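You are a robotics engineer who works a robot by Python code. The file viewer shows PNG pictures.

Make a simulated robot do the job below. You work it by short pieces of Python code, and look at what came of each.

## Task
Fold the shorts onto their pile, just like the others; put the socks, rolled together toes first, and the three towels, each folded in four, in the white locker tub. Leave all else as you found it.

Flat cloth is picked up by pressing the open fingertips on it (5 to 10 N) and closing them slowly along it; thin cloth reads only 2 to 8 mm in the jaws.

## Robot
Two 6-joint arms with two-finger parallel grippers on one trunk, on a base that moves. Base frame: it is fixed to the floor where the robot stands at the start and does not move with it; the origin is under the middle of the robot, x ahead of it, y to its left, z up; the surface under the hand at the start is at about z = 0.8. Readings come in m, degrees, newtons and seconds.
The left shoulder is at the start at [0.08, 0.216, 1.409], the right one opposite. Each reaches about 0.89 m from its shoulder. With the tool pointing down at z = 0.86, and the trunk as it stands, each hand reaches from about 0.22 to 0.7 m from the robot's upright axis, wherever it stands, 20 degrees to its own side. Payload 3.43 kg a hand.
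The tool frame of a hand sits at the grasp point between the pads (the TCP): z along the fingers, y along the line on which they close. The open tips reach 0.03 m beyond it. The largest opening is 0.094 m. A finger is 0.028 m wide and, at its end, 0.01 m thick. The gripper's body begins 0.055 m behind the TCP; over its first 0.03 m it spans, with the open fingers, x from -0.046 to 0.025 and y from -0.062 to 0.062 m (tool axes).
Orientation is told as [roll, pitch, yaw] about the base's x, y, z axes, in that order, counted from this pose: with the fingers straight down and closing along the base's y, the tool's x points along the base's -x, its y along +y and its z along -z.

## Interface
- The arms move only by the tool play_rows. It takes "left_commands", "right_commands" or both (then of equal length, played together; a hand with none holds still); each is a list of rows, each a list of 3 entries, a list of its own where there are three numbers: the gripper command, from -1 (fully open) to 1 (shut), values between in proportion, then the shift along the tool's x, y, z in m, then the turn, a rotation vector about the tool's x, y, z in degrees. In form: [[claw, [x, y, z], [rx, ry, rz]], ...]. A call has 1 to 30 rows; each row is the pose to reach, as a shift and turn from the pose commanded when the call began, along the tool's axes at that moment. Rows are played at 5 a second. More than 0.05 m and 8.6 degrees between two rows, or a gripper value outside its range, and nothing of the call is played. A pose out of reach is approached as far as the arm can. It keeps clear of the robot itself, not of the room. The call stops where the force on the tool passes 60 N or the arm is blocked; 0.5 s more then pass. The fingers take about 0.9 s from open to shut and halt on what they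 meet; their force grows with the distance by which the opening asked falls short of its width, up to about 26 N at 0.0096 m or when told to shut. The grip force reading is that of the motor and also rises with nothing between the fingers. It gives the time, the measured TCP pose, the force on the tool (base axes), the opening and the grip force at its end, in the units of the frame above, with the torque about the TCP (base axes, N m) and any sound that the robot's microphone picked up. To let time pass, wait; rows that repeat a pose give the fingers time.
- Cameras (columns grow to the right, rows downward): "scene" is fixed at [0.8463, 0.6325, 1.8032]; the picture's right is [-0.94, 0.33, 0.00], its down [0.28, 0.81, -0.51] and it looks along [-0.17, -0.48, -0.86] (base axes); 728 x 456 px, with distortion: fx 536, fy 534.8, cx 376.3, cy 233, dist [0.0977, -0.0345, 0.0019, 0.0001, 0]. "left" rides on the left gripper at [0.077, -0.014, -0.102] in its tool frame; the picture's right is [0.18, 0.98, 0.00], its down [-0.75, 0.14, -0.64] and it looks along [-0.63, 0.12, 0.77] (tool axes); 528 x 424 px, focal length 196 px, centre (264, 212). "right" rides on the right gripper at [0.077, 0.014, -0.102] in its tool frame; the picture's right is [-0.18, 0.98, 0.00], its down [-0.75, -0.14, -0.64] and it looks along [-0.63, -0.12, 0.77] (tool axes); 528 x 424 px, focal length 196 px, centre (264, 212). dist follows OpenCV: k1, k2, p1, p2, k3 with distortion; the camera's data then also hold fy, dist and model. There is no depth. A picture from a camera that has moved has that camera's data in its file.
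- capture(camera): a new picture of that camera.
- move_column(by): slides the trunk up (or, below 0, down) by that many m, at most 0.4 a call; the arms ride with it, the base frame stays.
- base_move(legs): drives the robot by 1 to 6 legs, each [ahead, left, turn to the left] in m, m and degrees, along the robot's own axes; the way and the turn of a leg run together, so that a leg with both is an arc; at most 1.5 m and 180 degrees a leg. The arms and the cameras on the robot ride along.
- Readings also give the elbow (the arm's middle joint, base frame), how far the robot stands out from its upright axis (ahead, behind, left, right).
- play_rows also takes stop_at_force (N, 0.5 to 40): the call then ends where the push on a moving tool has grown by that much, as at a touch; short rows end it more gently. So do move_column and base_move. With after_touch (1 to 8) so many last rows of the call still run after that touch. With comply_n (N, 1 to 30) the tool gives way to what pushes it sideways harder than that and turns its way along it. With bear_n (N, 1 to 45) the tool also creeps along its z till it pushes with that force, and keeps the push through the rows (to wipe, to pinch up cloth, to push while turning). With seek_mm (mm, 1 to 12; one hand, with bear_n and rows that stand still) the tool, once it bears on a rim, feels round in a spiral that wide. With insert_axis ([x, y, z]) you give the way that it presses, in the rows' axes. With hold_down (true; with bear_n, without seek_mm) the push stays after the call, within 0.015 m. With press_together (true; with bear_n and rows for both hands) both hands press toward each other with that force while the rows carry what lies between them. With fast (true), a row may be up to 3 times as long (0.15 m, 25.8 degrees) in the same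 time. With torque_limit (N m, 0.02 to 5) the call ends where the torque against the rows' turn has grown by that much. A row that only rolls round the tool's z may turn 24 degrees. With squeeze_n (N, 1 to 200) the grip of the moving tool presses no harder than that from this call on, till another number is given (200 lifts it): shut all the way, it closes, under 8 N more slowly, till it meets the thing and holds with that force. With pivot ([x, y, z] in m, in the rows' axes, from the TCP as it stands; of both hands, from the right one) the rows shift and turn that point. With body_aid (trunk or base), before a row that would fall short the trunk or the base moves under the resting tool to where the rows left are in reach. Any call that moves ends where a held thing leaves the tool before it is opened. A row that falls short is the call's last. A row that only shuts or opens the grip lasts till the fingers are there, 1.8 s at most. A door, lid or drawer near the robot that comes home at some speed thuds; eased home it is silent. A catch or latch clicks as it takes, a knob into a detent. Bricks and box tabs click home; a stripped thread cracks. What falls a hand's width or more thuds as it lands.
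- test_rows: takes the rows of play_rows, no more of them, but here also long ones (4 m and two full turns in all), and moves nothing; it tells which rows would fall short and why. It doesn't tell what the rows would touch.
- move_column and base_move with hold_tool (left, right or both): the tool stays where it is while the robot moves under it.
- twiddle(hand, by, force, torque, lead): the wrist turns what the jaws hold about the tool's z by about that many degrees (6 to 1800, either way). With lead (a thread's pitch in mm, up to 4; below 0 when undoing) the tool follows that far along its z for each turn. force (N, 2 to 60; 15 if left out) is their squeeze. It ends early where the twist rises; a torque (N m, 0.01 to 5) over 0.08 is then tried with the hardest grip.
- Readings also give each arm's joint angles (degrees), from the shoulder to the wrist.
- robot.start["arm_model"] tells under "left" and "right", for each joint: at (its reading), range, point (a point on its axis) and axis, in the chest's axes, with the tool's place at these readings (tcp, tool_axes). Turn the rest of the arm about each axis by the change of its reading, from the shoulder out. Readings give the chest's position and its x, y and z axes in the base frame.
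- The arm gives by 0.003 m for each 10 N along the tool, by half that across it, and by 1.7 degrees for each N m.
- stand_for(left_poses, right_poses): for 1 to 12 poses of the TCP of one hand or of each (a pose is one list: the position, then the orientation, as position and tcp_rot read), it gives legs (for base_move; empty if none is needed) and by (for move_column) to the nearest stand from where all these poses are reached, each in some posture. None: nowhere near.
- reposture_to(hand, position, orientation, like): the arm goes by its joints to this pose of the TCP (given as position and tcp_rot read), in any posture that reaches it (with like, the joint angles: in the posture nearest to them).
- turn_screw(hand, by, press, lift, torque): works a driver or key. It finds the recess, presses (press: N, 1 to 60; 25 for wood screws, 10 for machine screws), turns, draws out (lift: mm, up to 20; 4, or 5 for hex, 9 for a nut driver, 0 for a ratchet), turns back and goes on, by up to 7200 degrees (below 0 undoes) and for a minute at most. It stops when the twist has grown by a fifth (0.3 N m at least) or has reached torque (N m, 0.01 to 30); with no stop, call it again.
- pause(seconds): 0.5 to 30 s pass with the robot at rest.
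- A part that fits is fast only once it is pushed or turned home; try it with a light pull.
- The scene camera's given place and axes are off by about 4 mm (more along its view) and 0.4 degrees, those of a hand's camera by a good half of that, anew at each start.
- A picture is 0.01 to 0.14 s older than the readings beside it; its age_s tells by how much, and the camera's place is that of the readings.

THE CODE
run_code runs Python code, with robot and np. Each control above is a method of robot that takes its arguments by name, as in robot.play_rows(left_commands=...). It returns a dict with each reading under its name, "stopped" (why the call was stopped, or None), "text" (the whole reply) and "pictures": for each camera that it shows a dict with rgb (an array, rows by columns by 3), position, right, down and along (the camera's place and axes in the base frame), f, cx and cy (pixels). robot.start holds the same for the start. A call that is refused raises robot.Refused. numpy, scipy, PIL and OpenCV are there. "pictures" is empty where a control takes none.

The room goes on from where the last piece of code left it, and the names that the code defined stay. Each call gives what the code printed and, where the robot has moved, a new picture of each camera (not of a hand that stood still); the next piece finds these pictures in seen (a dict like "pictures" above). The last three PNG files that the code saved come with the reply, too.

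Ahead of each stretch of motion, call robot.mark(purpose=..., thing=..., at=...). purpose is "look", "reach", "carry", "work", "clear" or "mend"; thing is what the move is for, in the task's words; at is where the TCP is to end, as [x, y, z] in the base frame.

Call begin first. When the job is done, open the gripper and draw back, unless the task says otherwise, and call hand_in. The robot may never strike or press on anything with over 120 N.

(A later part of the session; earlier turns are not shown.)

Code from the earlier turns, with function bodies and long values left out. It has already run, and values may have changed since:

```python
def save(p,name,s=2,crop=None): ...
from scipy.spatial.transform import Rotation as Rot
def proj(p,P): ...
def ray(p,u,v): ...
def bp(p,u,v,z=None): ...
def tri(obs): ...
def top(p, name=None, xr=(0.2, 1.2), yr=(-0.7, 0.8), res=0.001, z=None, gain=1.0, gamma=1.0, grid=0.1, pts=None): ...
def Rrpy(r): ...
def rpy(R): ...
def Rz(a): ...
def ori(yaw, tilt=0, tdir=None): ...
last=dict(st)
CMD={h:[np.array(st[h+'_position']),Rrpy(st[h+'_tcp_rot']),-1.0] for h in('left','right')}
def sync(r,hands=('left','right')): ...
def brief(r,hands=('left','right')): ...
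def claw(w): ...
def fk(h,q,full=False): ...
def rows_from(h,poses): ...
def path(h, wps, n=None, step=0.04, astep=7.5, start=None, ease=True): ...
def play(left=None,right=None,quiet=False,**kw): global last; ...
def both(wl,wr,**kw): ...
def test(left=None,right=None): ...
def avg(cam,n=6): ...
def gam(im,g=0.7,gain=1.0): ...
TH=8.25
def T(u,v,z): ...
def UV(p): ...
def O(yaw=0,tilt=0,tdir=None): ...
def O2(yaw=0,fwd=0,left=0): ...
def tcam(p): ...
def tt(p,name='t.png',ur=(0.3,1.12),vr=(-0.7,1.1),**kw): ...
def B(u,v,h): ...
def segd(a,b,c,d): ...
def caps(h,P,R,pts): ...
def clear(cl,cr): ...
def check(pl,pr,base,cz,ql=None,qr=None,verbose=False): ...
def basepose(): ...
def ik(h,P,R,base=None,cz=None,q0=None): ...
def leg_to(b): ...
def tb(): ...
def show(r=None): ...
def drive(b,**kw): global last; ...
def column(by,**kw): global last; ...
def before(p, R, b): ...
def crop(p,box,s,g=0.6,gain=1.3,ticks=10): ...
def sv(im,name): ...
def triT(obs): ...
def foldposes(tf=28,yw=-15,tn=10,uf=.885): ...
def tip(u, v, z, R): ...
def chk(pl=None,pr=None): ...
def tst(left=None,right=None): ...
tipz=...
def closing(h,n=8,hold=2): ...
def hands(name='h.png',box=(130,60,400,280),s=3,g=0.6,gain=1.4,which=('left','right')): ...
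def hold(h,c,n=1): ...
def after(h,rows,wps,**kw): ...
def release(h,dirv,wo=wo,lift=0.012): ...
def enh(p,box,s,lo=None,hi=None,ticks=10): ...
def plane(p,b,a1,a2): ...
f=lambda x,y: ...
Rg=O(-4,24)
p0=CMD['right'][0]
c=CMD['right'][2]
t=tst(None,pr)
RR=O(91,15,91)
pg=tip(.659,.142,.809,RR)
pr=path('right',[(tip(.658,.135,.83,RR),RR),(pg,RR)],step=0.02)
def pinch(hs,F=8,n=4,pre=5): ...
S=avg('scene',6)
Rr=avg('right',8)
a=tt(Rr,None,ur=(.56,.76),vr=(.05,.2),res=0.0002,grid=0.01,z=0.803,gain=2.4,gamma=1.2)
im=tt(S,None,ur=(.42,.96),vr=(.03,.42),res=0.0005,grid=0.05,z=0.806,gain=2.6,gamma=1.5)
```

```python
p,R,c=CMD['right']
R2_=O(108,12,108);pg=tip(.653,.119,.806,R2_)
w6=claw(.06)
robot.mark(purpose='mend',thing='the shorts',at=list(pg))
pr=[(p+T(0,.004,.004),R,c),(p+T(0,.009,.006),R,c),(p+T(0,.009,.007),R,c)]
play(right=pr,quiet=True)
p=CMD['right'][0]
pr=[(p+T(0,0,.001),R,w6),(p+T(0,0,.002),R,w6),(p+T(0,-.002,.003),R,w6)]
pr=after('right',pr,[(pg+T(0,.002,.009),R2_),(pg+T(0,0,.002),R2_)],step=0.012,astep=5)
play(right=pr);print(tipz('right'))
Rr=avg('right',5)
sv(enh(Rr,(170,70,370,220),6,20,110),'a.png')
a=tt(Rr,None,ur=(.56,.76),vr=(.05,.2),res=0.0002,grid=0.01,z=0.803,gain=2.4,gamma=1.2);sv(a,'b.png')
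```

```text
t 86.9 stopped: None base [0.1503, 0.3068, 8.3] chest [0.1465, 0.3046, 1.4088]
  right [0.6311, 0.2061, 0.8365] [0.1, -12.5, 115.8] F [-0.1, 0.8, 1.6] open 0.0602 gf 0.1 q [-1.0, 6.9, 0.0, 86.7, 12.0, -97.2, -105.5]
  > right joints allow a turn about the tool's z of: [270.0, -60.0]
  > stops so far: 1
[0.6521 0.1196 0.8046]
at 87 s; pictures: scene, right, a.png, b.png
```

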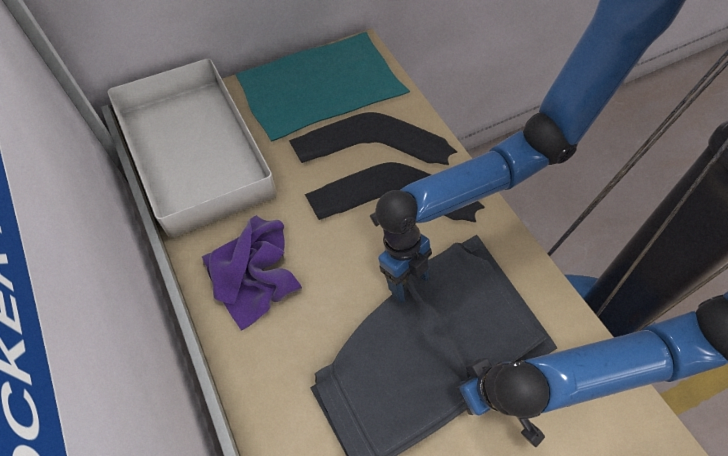

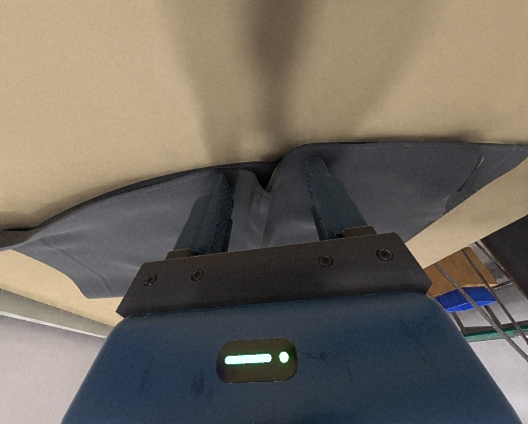

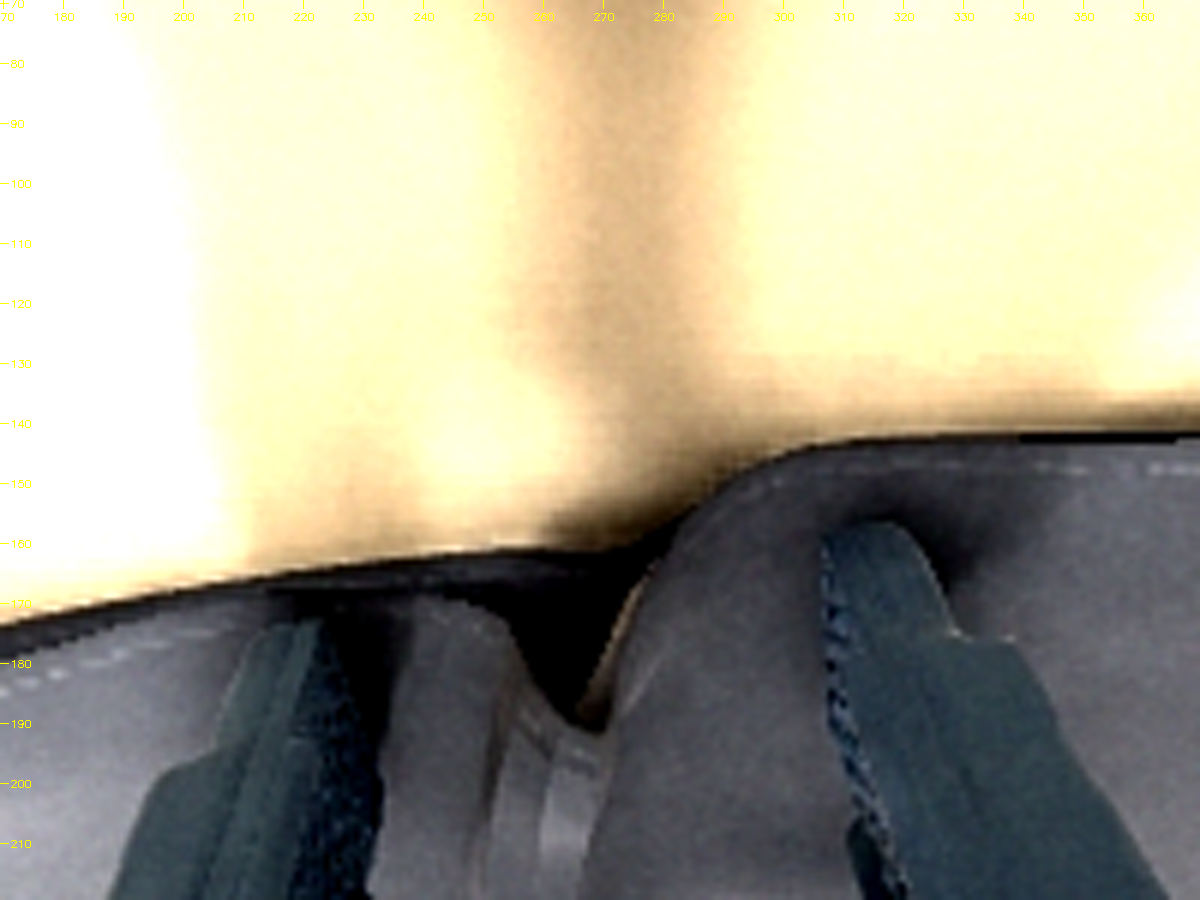

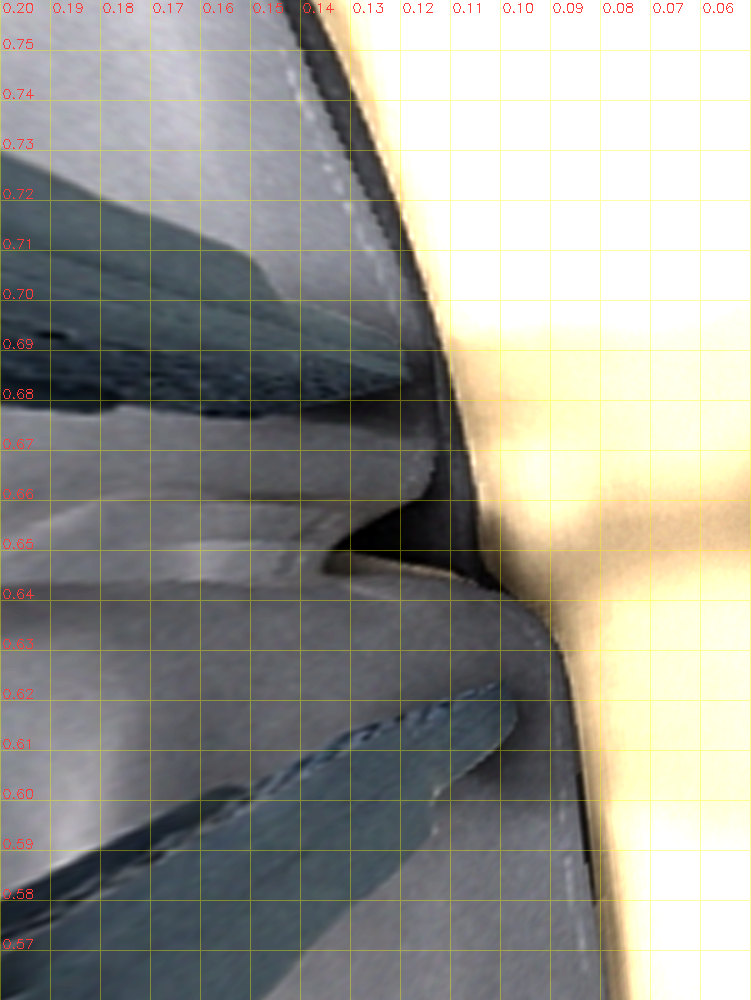

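```python
ZTAB=0.8005
def side_pose(P,ddeg,s,dz,yaw,tilt=0,z0=ZTAB,cap=16):
    # pin finger's inner face at P; pusher s away against direction ddeg, lower by dz
    d=np.array([np.cos(np.radians(ddeg)),np.sin(np.radians(ddeg))]);tp=0.005
    phi=min(cap,np.degrees(np.arcsin(min(1,dz/(s+tp)))))
    ax=Rz(TH)@np.array([d[1],-d[0],0])
    R=Rot.from_rotvec(ax*np.radians(phi)).as_matrix()@O(yaw,tilt)
    c=np.array(P)-d*s/2;zc=z0+(s/2+tp)*np.sin(np.radians(phi))+0.012*np.sin(np.radians(abs(tilt)))
    return T(c[0],c[1],zc)-R[:,2]*0.03,R
def side_rows(h,P,ddeg,s0,dz,yaw,tilt=0,n=10,s1=0.014,cap=16):
    p0,R0_=side_pose(P,ddeg,s0,dz,yaw,tilt,cap=cap);pc,Rc,_=CMD[h];out=[]
    for s in np.linspace(s0,s1,n+1)[1:]:
        p,R=side_pose(P,ddeg,s,dz,yaw,tilt,cap=cap);out.append((pc+p-p0,R@R0_.T@Rc,claw(s)))
    p,R=side_pose(P,ddeg,s1-0.005,dz,yaw,tilt,cap=cap)
    return out+[(pc+p-p0,R@R0_.T@Rc,1.0)]*2
Pp=(.636,.136);s0=.058
pg,Rg=side_pose(Pp,135,s0,.0055,45)
print(UV(pg),rpy(Rg),UV(pg+Rg[:,2]*.03+Rg[:,1]*s0/2),UV(pg+Rg[:,2]*.03-Rg[:,1]*s0/2))
pr=path('right',[(CMD['right'][0]+[0,0,.01],O(100,10,100)),(pg+[0,0,.014],O(52,6,135),claw(s0)),(pg+[0,0,.002],Rg)],step=0.008)
print(tst(None,pr),len(pr));chk(None,pr)
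robot.mark(purpose='mend',thing='the shorts',at=list(pg))
play(right=pr,quiet=True)
play(right=hold('right',claw(s0),6),bear_n=8);print(UV(last['right_position'])-UV(pg),last['right_torque'])
Rr=avg('right',4)
sv(enh(Rr,(170,70,370,240),6,20,110),'a.png')
```

```text
[0.65835804 0.11364196 0.83335371] [ 5.00838825  0.         53.25      ] [0.63607829 0.13592171 0.806     ] [0.6769339  0.0950661  0.80093651]
every row is in reach 10
rows 10 ik err L/R 0.0 0.0 min clear 0.156 at 8
t 90.6 stopped: None base [0.1503, 0.3068, 8.3] chest [0.1458, 0.3048, 1.4089]
  right [0.6345, 0.2072, 0.8328] [5.1, -0.1, 52.9] F [-1.7, 2.2, 9.3] open 0.0568 gf 0.2 q [-5.2, 7.6, 0.0, 85.9, 4.0, -96.6, -39.2]
  > right joints allow a turn about the tool's z of: [210.0, -130.0]
  > stops so far: 1
[-0.00069257  0.00036774 -0.00055371] [-0.4, -0.25, -0.03]
at 91 s; pictures: scene, right, a.png
```

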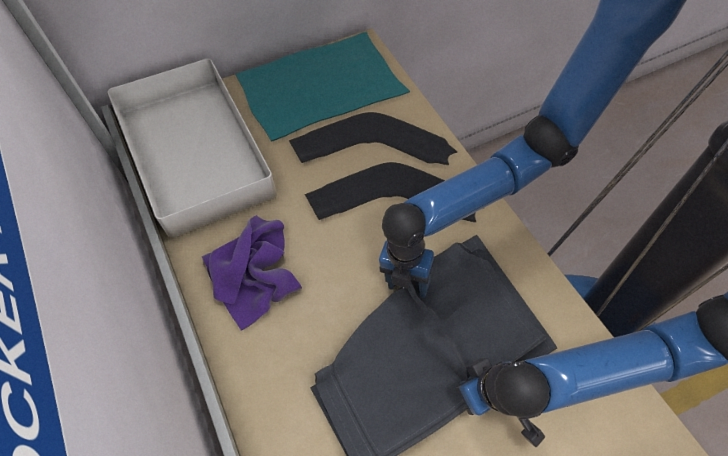

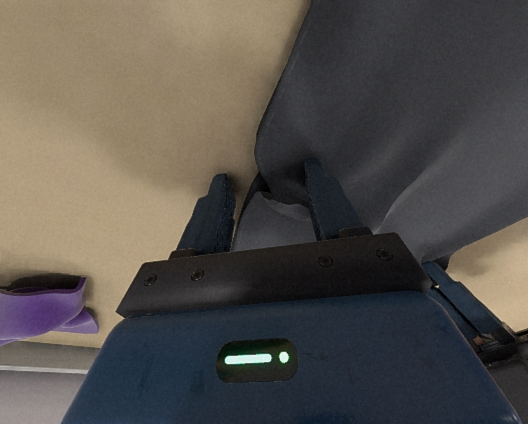

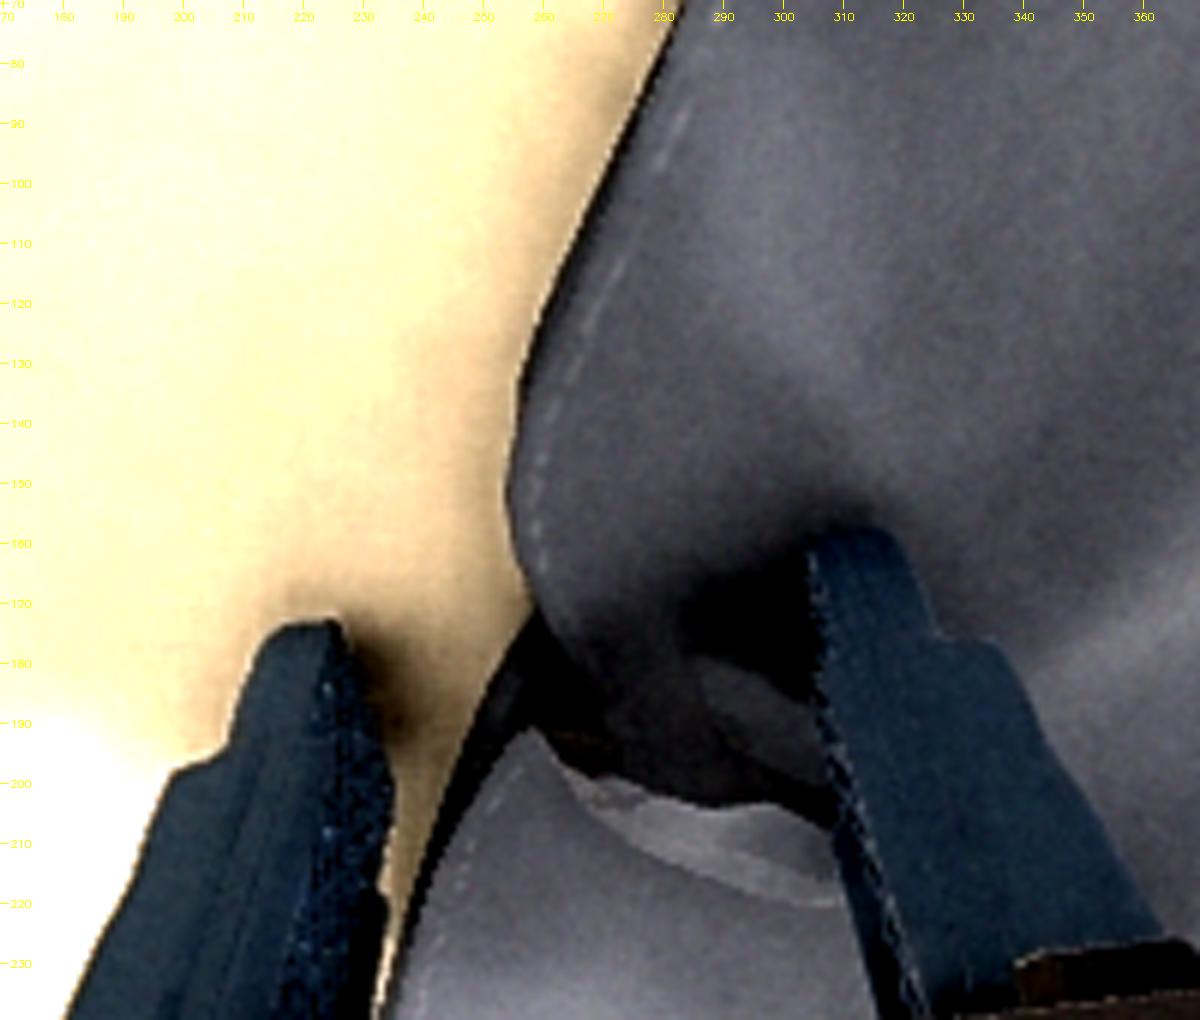

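```python
robot.mark(purpose='mend',thing='the shorts',at=list(T(.64,.13,.834)))
pr=side_rows('right',Pp,135,s0,.0055,45,n=11)
play(right=pr,bear_n=7);show();print(last['right_torque'])
Rr=avg('right',4)
sv(enh(Rr,(170,70,370,240),6,20,110),'a.png')
S=avg('scene',4);im=tt(S,None,ur=(.42,.96),vr=(.03,.42),res=0.0005,grid=0.05,z=0.806,gain=2.6,gamma=1.5);sv(im,'c.png')
```

```text
t 93.6 stopped: None base [0.1503, 0.3069, 8.3] chest [0.1463, 0.3045, 1.4088]
  right [0.62, 0.2185, 0.8325] [16.3, 0.1, 53.1] F [0.5, -0.4, 5.9] open 0.0082 gf 7.7 q [-3.1, 10.0, 0.0, 81.4, 12.3, -102.2, -40.4]
  > right joints allow a turn about the tool's z of: [210.0, -130.0]
  > stops so far: 1
base(table) [ 0.188  0.28  -0.075] cz 1.4088 | left uvz [0.6551 0.3532 0.8366] open 0.0077 | right uvz [0.6449 0.1273 0.8325] open 0.0082
[-0.12, -0.27, -0.21]
at 94 s; pictures: scene, right, a.png, c.png
```

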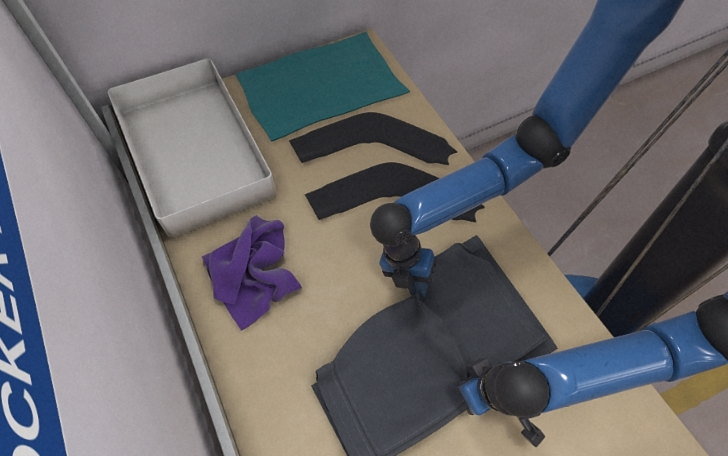

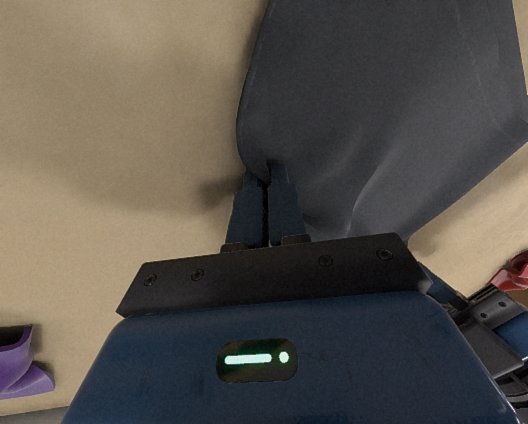

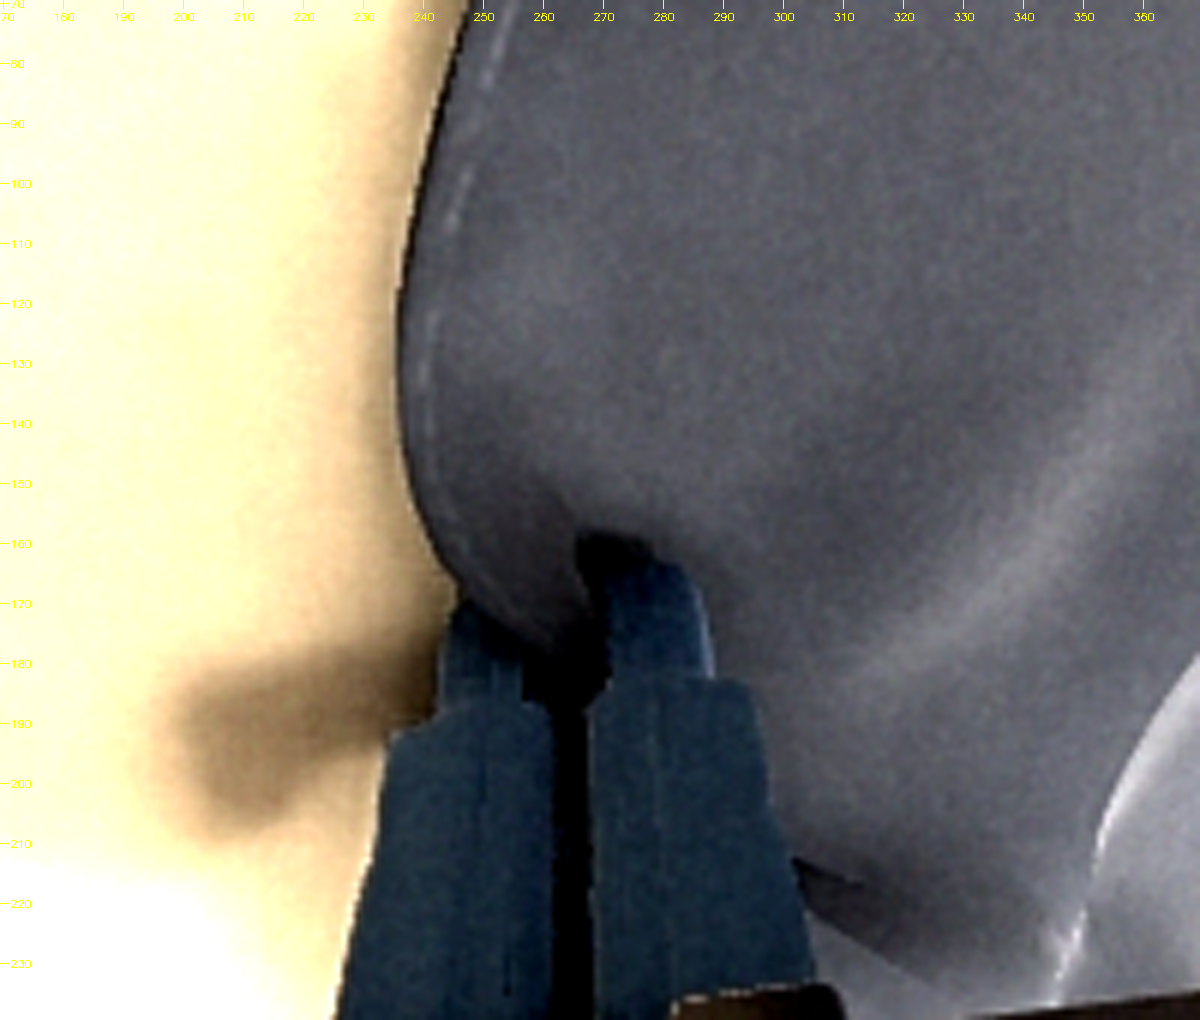

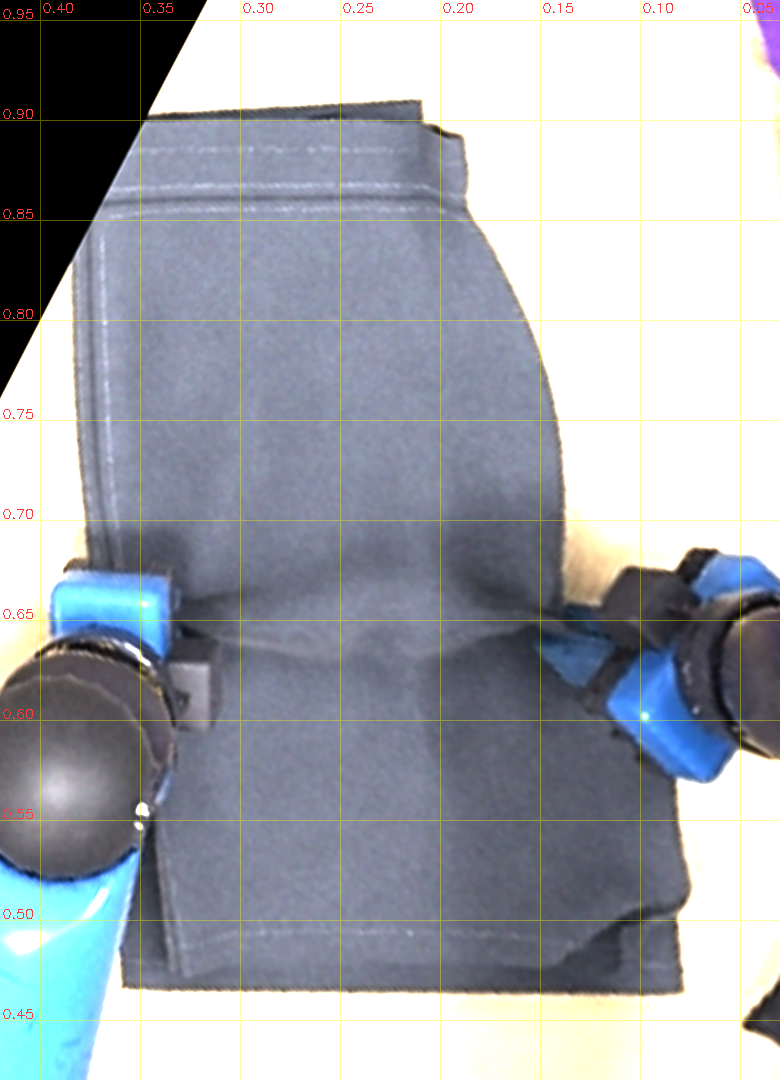

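```python
RLg=CMD['left'][1].copy();RRg=Rz(22)@CMD['right'][1]
def tipp(u,v,z,R): return T(u,v,z)-R[:,2]*0.03
def tipn(h):
    R=Rrpy(last[h+'_tcp_rot']);return UV(np.array(last[h+'_position'])+0.03*R[:,2]).round(4)
print(tipn('left'),tipn('right'))
def Rfw(a,head=0): # lean the fingers away from the robot by a
    return Rot.from_rotvec(Rz(TH+head)@np.array([0,-1,0])*np.radians(a)).as_matrix()
robot.mark(purpose='carry',thing='the shorts',at=list(tipp(.66,.345,.93,RLg)))
play(hold('left',1,1),hold('right',1,1),quiet=True)
pl,pr=both([(tipp(.66,.345,.93,Rfw(6)@RLg),Rfw(6)@RLg)],[(tipp(.657,.132,.93,Rfw(6)@RRg),Rfw(6)@RRg)],step=0.018)
print(tst(pl,pr))
play(pl,pr);show()
S=avg('scene',4);sv(enh(S,(290,200,570,456),4,25,110),'a.png');hands(box=(60,0,470,280),s=2);
```

```text
[0.6553 0.3439 0.8081] [0.639  0.1332 0.8037]
right hand would fall short: row 6, 7, 8 (row 6: joint 5 at its end (1 is at the shoulder); short by 0.017 m and 3.0 degrees; the last pose is in reach with the trunk moved by 0.05 m; with body_aid the robot looks for a place from which the rows are in reach)
t 95.9 stopped: None base [0.1503, 0.3068, 8.3] chest [0.1475, 0.3049, 1.4088]
  left [0.5985, 0.4448, 0.9287] [5.1, -18.0, -82.6] F [-0.2, 0.5, -1.1] open 0.0066 gf 14.8 q [-11.9, 4.5, 0.0, 105.2, 16.8, -100.5, -73.6]
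  right [0.6314, 0.221, 0.9145] [12.5, -1.7, 67.6] F [-0.6, 1.9, 0.0] open 0.007 gf 4.9 q [-4.9, 11.5, 0.0, 94.8, 9.5, -115.3, -51.3]
  > right hand out of reach, approached as far as the arm can: row 6 (row 6: joint 5 at its end (1 is at the shoulder); short by 0.017 m and 3.0 degrees)
  > left joints allow a turn about the tool's z of: [90.0, -240.0]
  > right joints allow a turn about the tool's z of: [220.0, -120.0]
  > stops so far: 1
base(table) [ 0.19   0.281 -0.081] cz 1.4088 | left uvz [0.6561 0.3543 0.9287] open 0.0066 | right uvz [0.6566 0.1281 0.9145] open 0.007
at 96 s; pictures: scene, right, left, a.png, h.png
```

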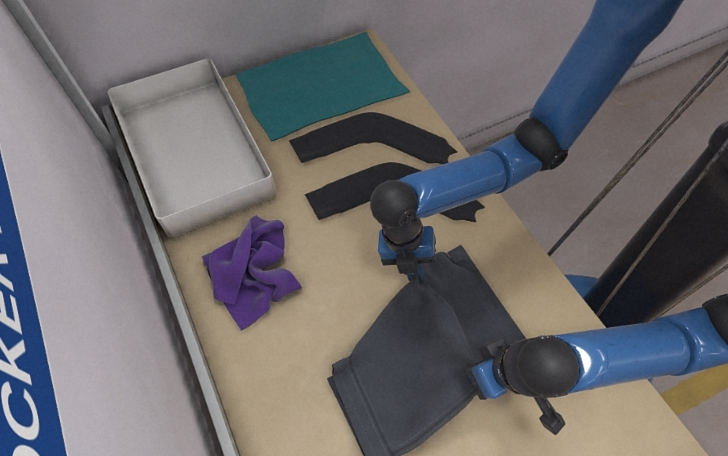

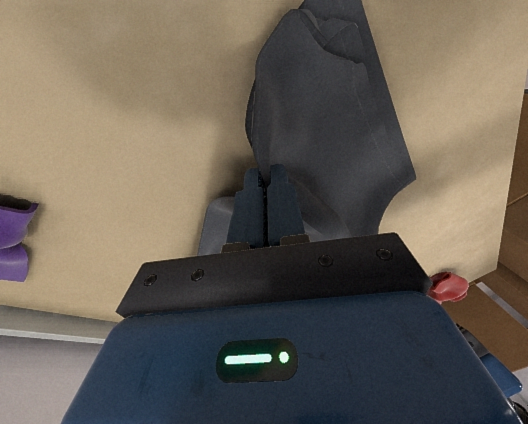

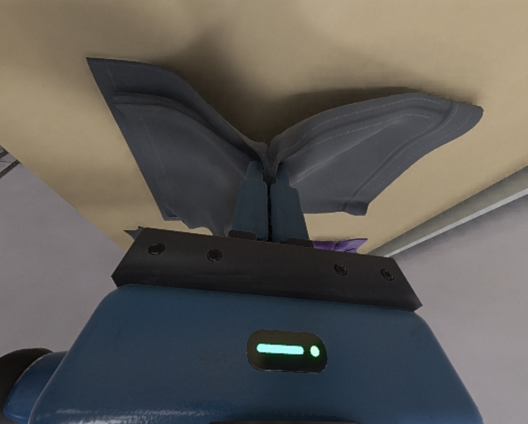

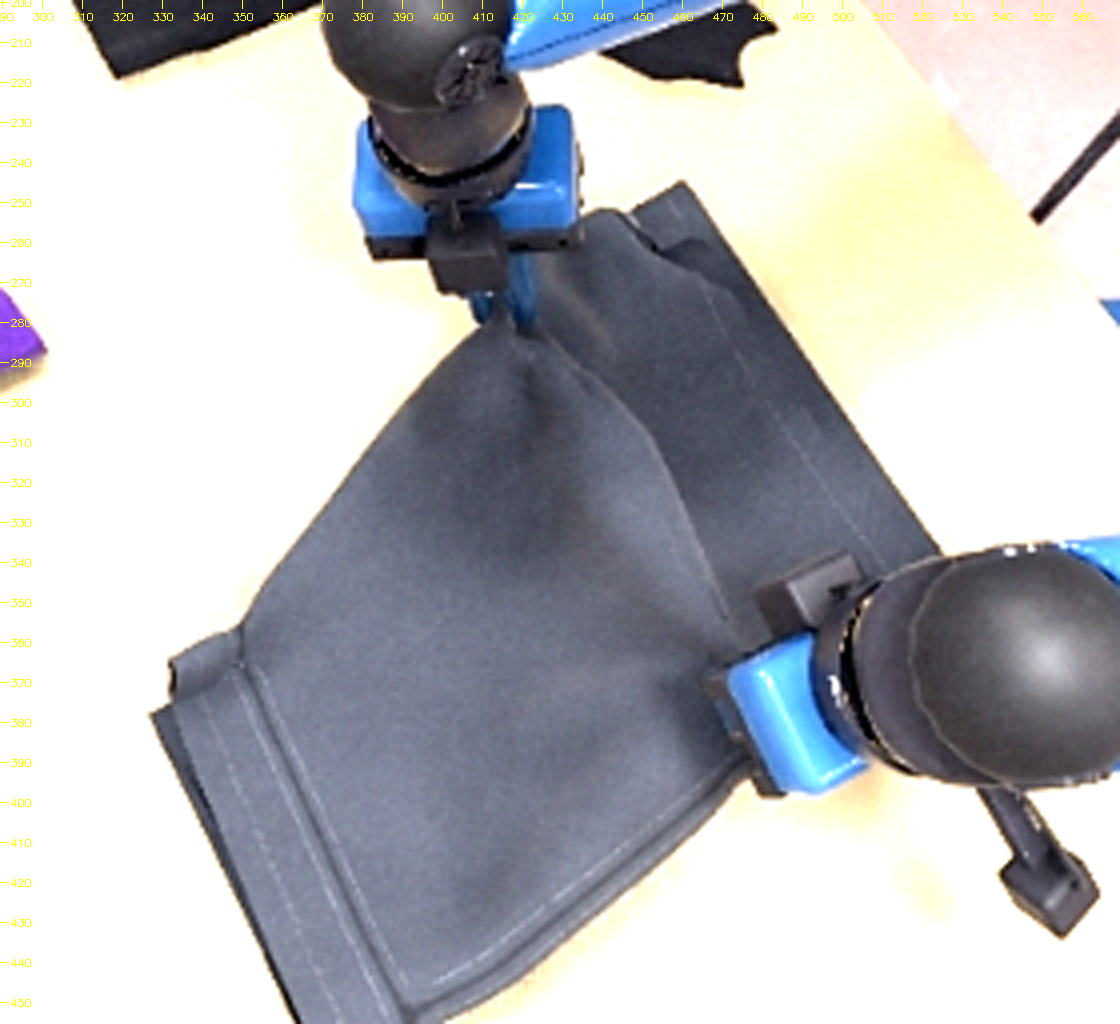

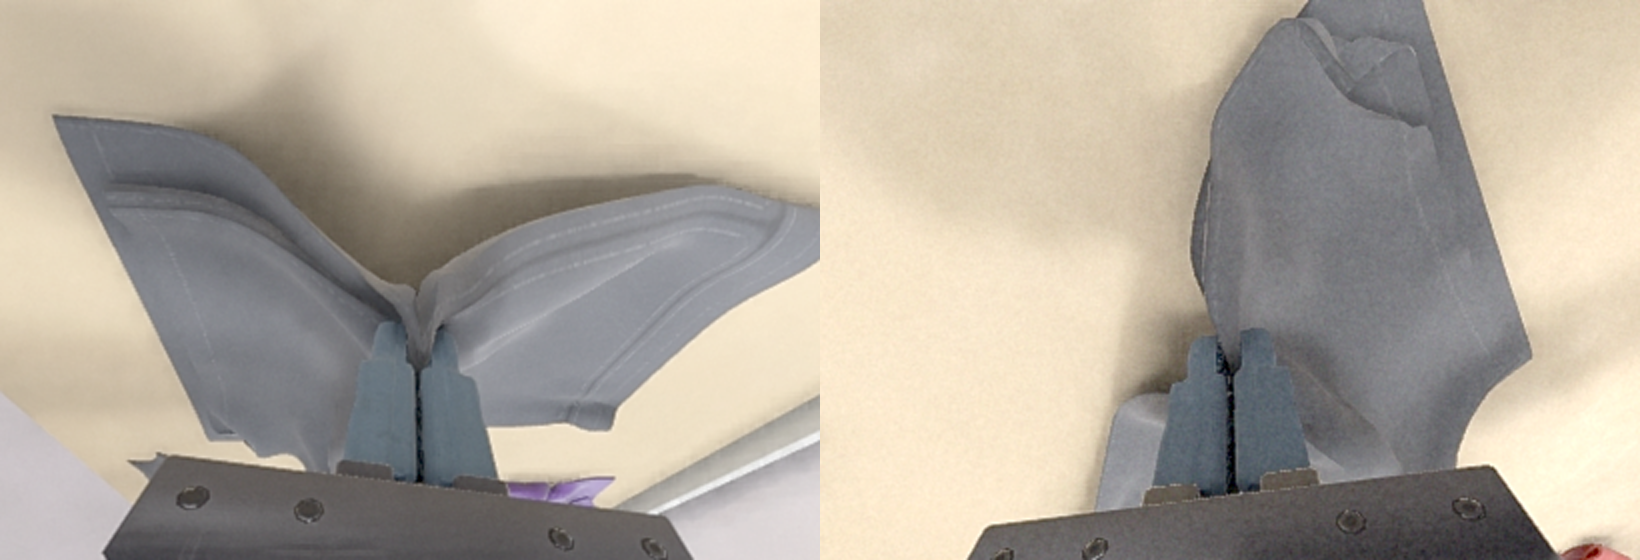

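```python
def go(pl=None,pr=None,minclear=0.025,**kw):
    t=tst(pl,pr)
    if 'every row' not in t: print('NOT PLAYED:',t[:500]);return None
    if pl is not None and pr is not None or True:
        o=chk(pl,pr)
        if o[:,2].min()<minclear: print('NOT PLAYED: clearance');return None
    r=play(pl,pr,**kw);show();return r
HW=0.107
def pair(u,v,z,a,head=0):
    M=Rz(head);d=M@np.array([0,HW,0])
    Rl=Rfw(a,head)@M@RLg;Rr_=Rfw(a,head)@M@RRg
    return (tipp(u+d[0],v+d[1],z,Rl),Rl,1.0),(tipp(u-d[0],v-d[1],z,Rr_),Rr_,1.0)
sync(last)
for k in[pair(.68,.24,1.0,25),pair(.76,.26,1.10,42)]: print(check([k[0]],[k[1]],basepose(),1.4088,verbose=True))
for bb in[(.21,.57,9),(.22,.58,5),(.22,.58,14)]:
  for cz in(1.41,1.34):
    K=[pair(1.01,.885,1.09,55,3),pair(.98,.883,1.05,55,3),pair(.88,.877,.98,50,3),pair(.79,.872,.90,48,3),pair(.745,.87,.84,45,3)]
    print(bb,cz,[(a,b,float(c)) for a,b,c in check([k[0] for k in K],[k[1] for k in K],B(*bb),cz,ql=last['left_joint angles'],qr=last['right_joint angles'])])
```

```text
0.0 9.8 0.147 [-13.6   0.9   0.  124.6  11.9 -96.5 -75. ] [  -6.6    9.     0.   119.     5.8 -115.   -58.5] elbows [0.31 0.49 1.05] [0.36 0.08 1.06]
[(0.0, 9.8, np.float64(0.147))]
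0.0 0.0 0.147 [ -9.3   9.9   0.  126.8  11.6 -92.3 -81.4] [  -9.3   20.7    0.   120.6    2.2 -113.9  -58.5] elbows [0.37 0.48 1.06] [0.43 0.09 1.08]
[(0.0, 0.0, np.float64(0.147))]
(0.21, 0.57, 9) 1.41 [(0.0, 0.0, 0.147), (0.0, 0.0, 0.147), (0.0, 0.0, 0.147), (0.0, 0.0, 0.147), (0.0, 0.0, 0.147)]
(0.21, 0.57, 9) 1.34 [(0.0, 0.0, 0.147), (0.0, 0.0, 0.147), (0.0, 0.0, 0.147), (0.0, 0.0, 0.147), (0.0, 0.0, 0.147)]
(0.22, 0.58, 5) 1.41 [(0.0, 0.0, 0.147), (0.0, 0.0, 0.147), (0.0, 0.0, 0.147), (0.0, 0.0, 0.147), (0.0, 0.0, 0.147)]
(0.22, 0.58, 5) 1.34 [(0.0, 0.0, 0.147), (0.0, 0.0, 0.147), (0.0, 0.0, 0.147), (0.0, 0.0, 0.147), (0.0, 0.0, 0.147)]
(0.22, 0.58, 14) 1.41 [(0.0, 0.0, 0.147), (0.0, 0.0, 0.147), (0.0, 0.0, 0.147), (0.0, 0.0, 0.147), (0.0, 0.0, 0.147)]
(0.22, 0.58, 14) 1.34 [(0.0, 0.0, 0.147), (0.0, 0.0, 0.147), (0.0, 0.0, 0.147), (0.0, 0.0, 0.147), (0.0, 0.0, 0.147)]
at 96 s; pictures: none, as the robot has not moved
```

```python
K=[pair(.66,.238,.94,18),pair(.665,.24,1.0,33),pair(.70,.25,1.07,44),pair(.77,.26,1.10,46)]
pl,pr=both([k[0] for k in K],[k[1] for k in K],step=0.022,astep=6)
robot.mark(purpose='carry',thing='the shorts',at=list(K[-1][0][0]))
r=go(pl,pr)
S=avg('scene',4);sv(enh(S,(290,200,600,456),4,25,110),'a.png');hands(box=(60,0,470,280),s=2);
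```

```text
rows 13 ik err L/R 0.0 1.0 min clear 0.147 at 2
t 99.6 stopped: None base [0.1503, 0.3068, 8.3] chest [0.1482, 0.3052, 1.4088]
  left [0.6879, 0.4807, 1.1193] [47.7, -13.0, -94.1] F [1.3, 1.7, -1.8] open 0.0065 gf 14.1 q [-9.4, 8.7, 0.0, 126.2, 10.9, -86.7, -82.9]
  right [0.7253, 0.2554, 1.1257] [-27.0, -16.7, 81.7] F [0.3, 1.4, -1.2] open 0.0065 gf 3.4 q [-9.0, 19.3, 0.0, 121.3, 2.2, -109.2, -59.2]
  > left joints allow a turn about the tool's z of: [90.0, -250.0]
  > right joints allow a turn about the tool's z of: [230.0, -110.0]
  > stops so far: 1
base(table) [ 0.19   0.281 -0.08 ] cz 1.4088 | left uvz [0.7498 0.377  1.1193] open 0.0065 | right uvz [0.7544 0.1487 1.1257] open 0.0065
at 102 s; pictures: scene, right, left, a.png, h.png
```

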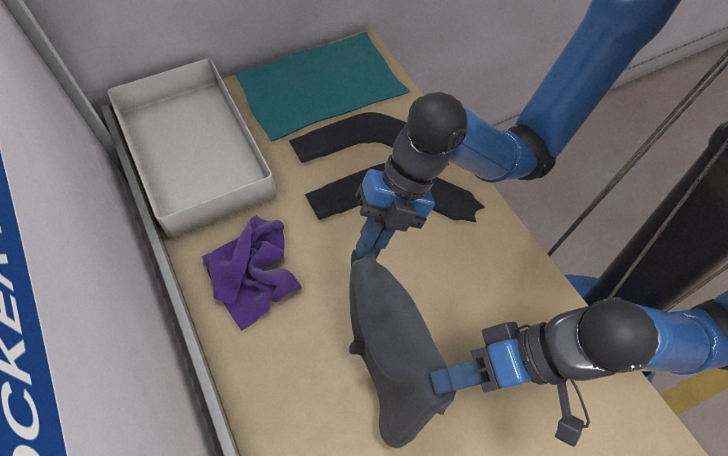

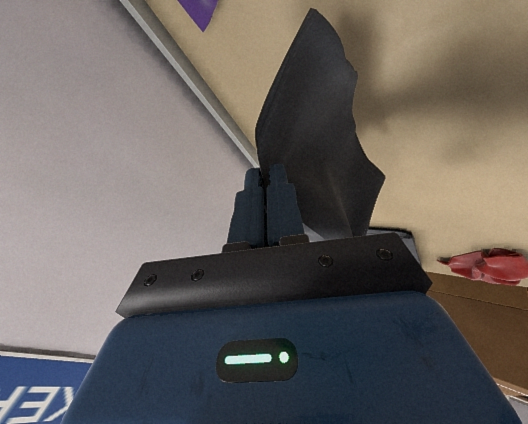

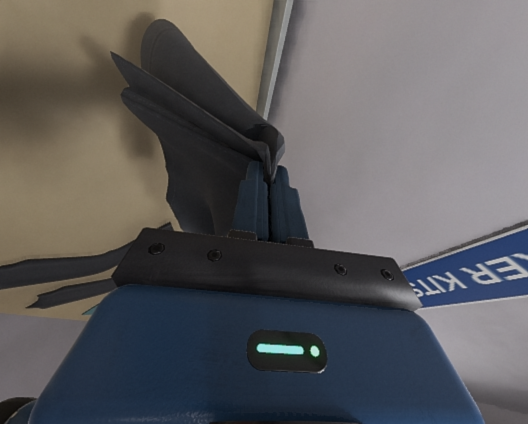

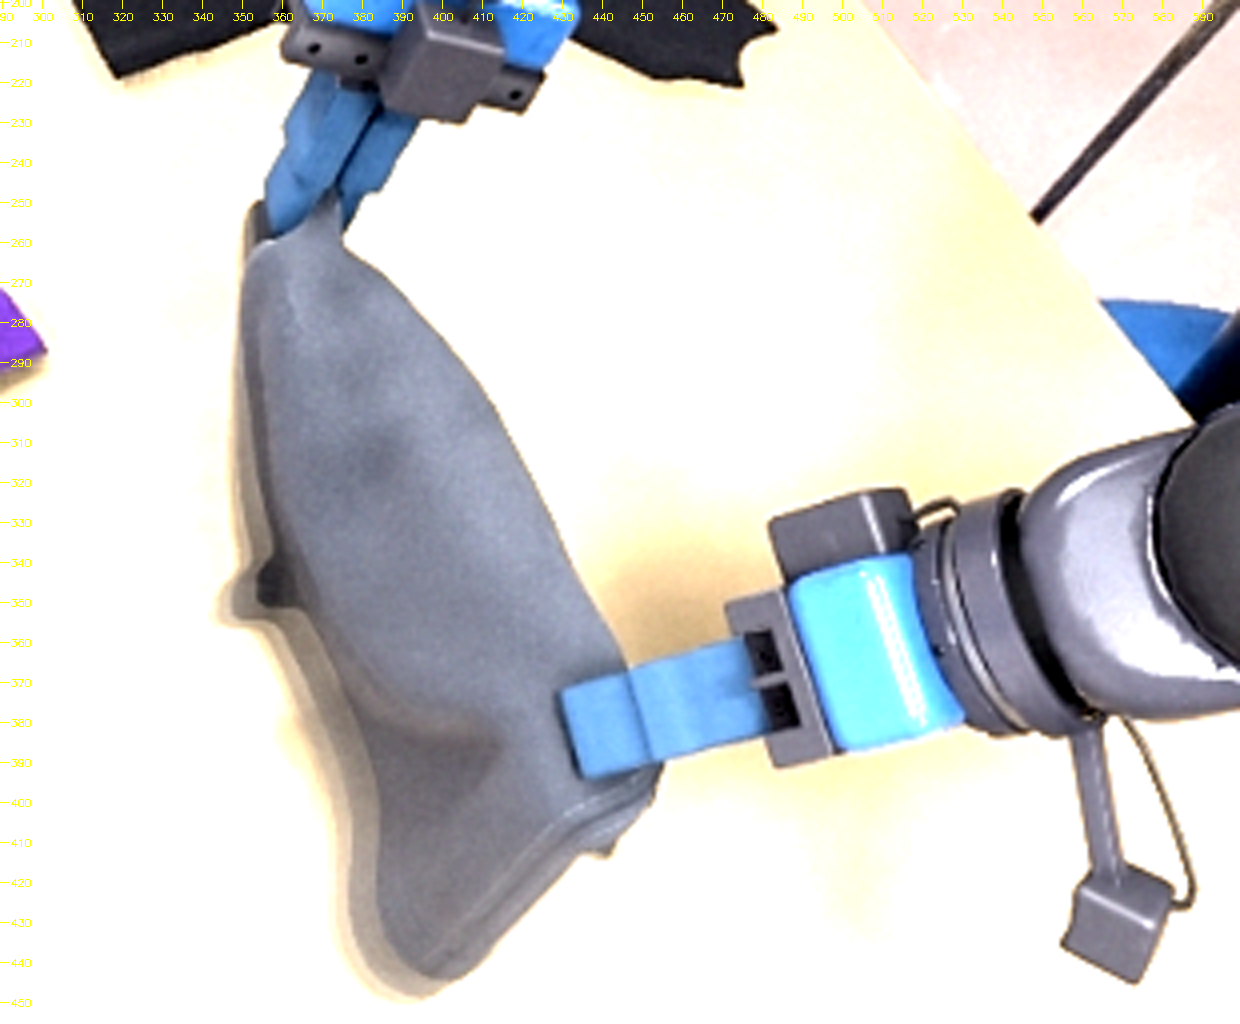

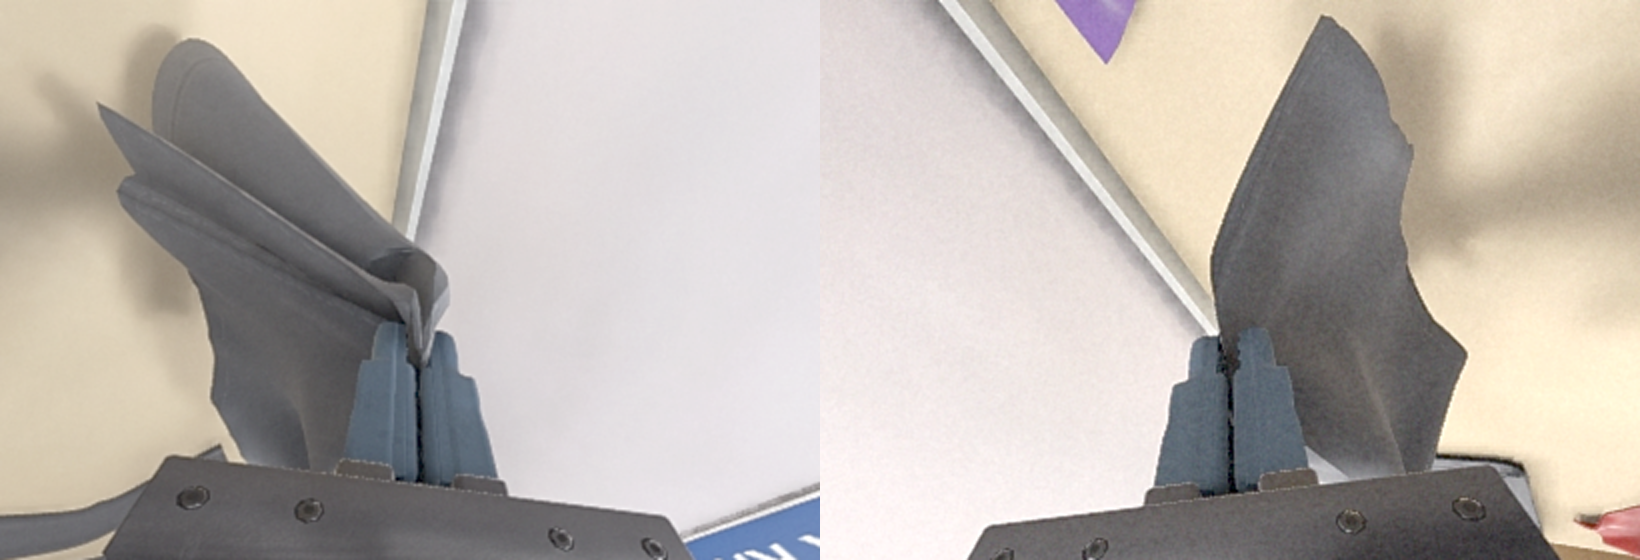

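```python
robot.mark(purpose='carry',thing='the shorts',at=list(T(.76,.75,1.12)))
drive(B(.21,.565,8))
print(tipn('left'),tipn('right'))
P=hands(box=(0,0,528,300),s=1.6)
```

```text
t 104.7 stopped: None base [0.1258, 0.5895, 16.2] chest [0.1263, 0.5931, 1.4088]
  left [0.6365, 0.8413, 1.1191] [47.8, -13.1, -86.2] F [1.6, 1.0, -1.8] open 0.0065 gf 14.1 q [-9.5, 8.7, 0.0, 126.2, 10.8, -86.7, -82.9]
  right [0.7045, 0.6239, 1.1257] [-27.0, -16.6, 89.8] F [-1.2, 0.7, -1.0] open 0.0065 gf 2.8 q [-9.1, 19.3, 0.0, 121.3, 2.1, -109.2, -59.2]
  > stops so far: 1
base(table) [0.21  0.569 7.921] cz 1.4088 | left uvz [0.7506 0.7413 1.1191] open 0.0065 | right uvz [0.7867 0.5164 1.1257] open 0.0065
[0.7724 0.735  1.0995] [0.8013 0.5219 1.1001]
at 105 s; pictures: scene, right, left, h.png
```

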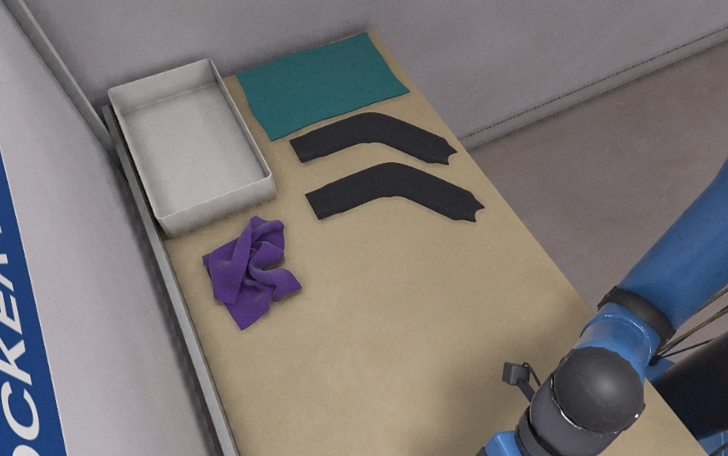

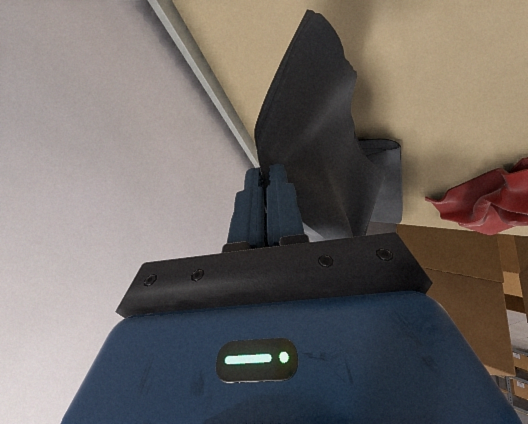

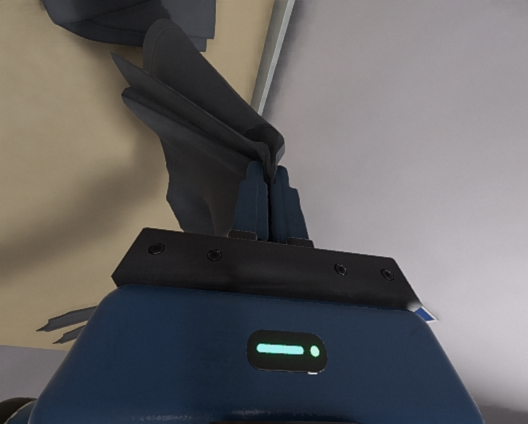

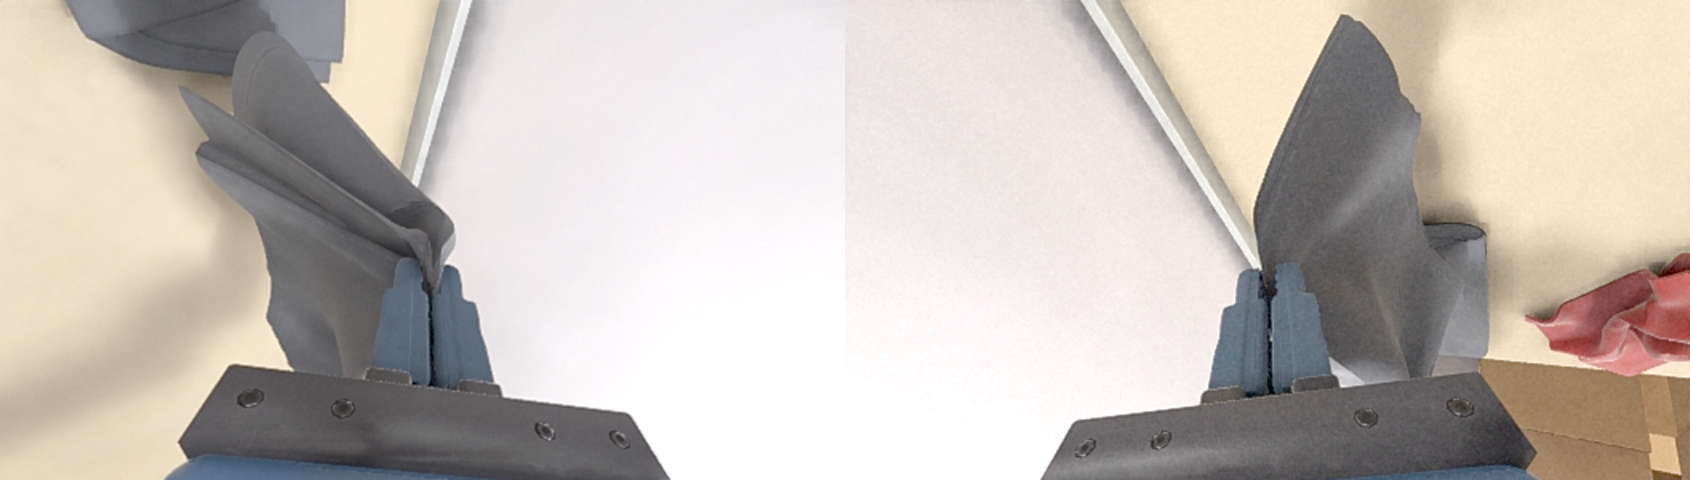

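```python
def vp(u): return .865+(u-.742)*0.052
K=[pair(.92,.80,1.115,50,5),pair(1.0,vp(1.0),1.11,52,3),pair(1.0,vp(1.0),1.08,52,3),pair(.93,vp(.93),1.008,50,3),pair(.83,vp(.83),.922,48,3),pair(.765,vp(.765),.866,47,3),pair(.742,vp(.742),.843,46,3)]
pl,pr=both([k[0] for k in K[:2]],[k[1] for k in K[:2]],step=0.03)
robot.mark(purpose='carry',thing='the shorts',at=list(K[-1][0][0]))
s_l,s_r=pl[-1],pr[-1]
pl2=path('left',[k[0] for k in K[2:]],start=s_l,n=22);pr2=path('right',[k[1] for k in K[2:]],start=s_r,n=22)
print(len(pl),tst(pl+pl2,pr+pr2))
r=go(pl,pr)
if r is not None and not r['stopped']:
    P=hands('h0.png',box=(0,0,528,300),s=1.6)
    r=go(pl2,pr2)
    P=hands(box=(0,0,528,300),s=1.6)
```

```text
12 every row is in reach
rows 12 ik err L/R 0.0 0.0 min clear 0.147 at 11
t 109.3 stopped: None base [0.1258, 0.5892, 16.2] chest [0.1264, 0.5909, 1.4088]
  left [0.8179, 1.1203, 1.1278] [53.7, -11.6, -92.2] F [1.2, 1.2, -3.2] open 0.0065 gf 14.1 q [16.8, 47.8, 0.0, 58.7, 37.8, -66.3, -121.9]
  right [0.8675, 0.8991, 1.1339] [-33.4, -18.0, 86.4] F [-0.5, 1.3, -1.1] open 0.0065 gf 3.4 q [-26.3, 64.4, 0.0, 34.3, -14.0, -63.8, -36.3]
  > left joints allow a turn about the tool's z of: [50.0, -290.0]
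  > right joints allow a turn about the tool's z of: [200.0, -130.0]
  > stops so far: 1
base(table) [0.21  0.567 7.903] cz 1.4088 | left uvz [0.9702 0.9913 1.1278] open 0.0065 | right uvz [0.9875 0.7653 1.1339] open 0.0065
rows 22 ik err L/R 0.0 0.0 min clear 0.147 at 0
t 116.3 stopped: None base [0.1258, 0.5892, 16.2] chest [0.1262, 0.5907, 1.4088]
  left [0.5677, 1.0708, 0.8648] [48.3, -12.7, -91.6] F [2.7, 1.9, 1.0] open 0.0065 gf 14.1 q [30.1, 6.7, 0.0, 79.9, 46.2, -64.5, -144.5]
  right [0.6179, 0.8505, 0.8686] [-27.1, -16.3, 84.6] F [0.6, -0.3, 1.8] open 0.0065 gf 3.2 q [-41.3, 20.2, 0.0, 69.6, -18.8, -64.4, -18.9]
  > left joints allow a turn about the tool's z of: [20.0, -310.0]
  > right joints allow a turn about the tool's z of: [190.0, -150.0]
  > stops so far: 1
base(table) [0.21  0.566 7.903] cz 1.4088 | left uvz [0.7155 0.9783 0.8648] open 0.0065 | right uvz [0.7335 0.753  0.8686] open 0.0065
at 116 s; pictures: scene, right, left, h0.png, h.png
```

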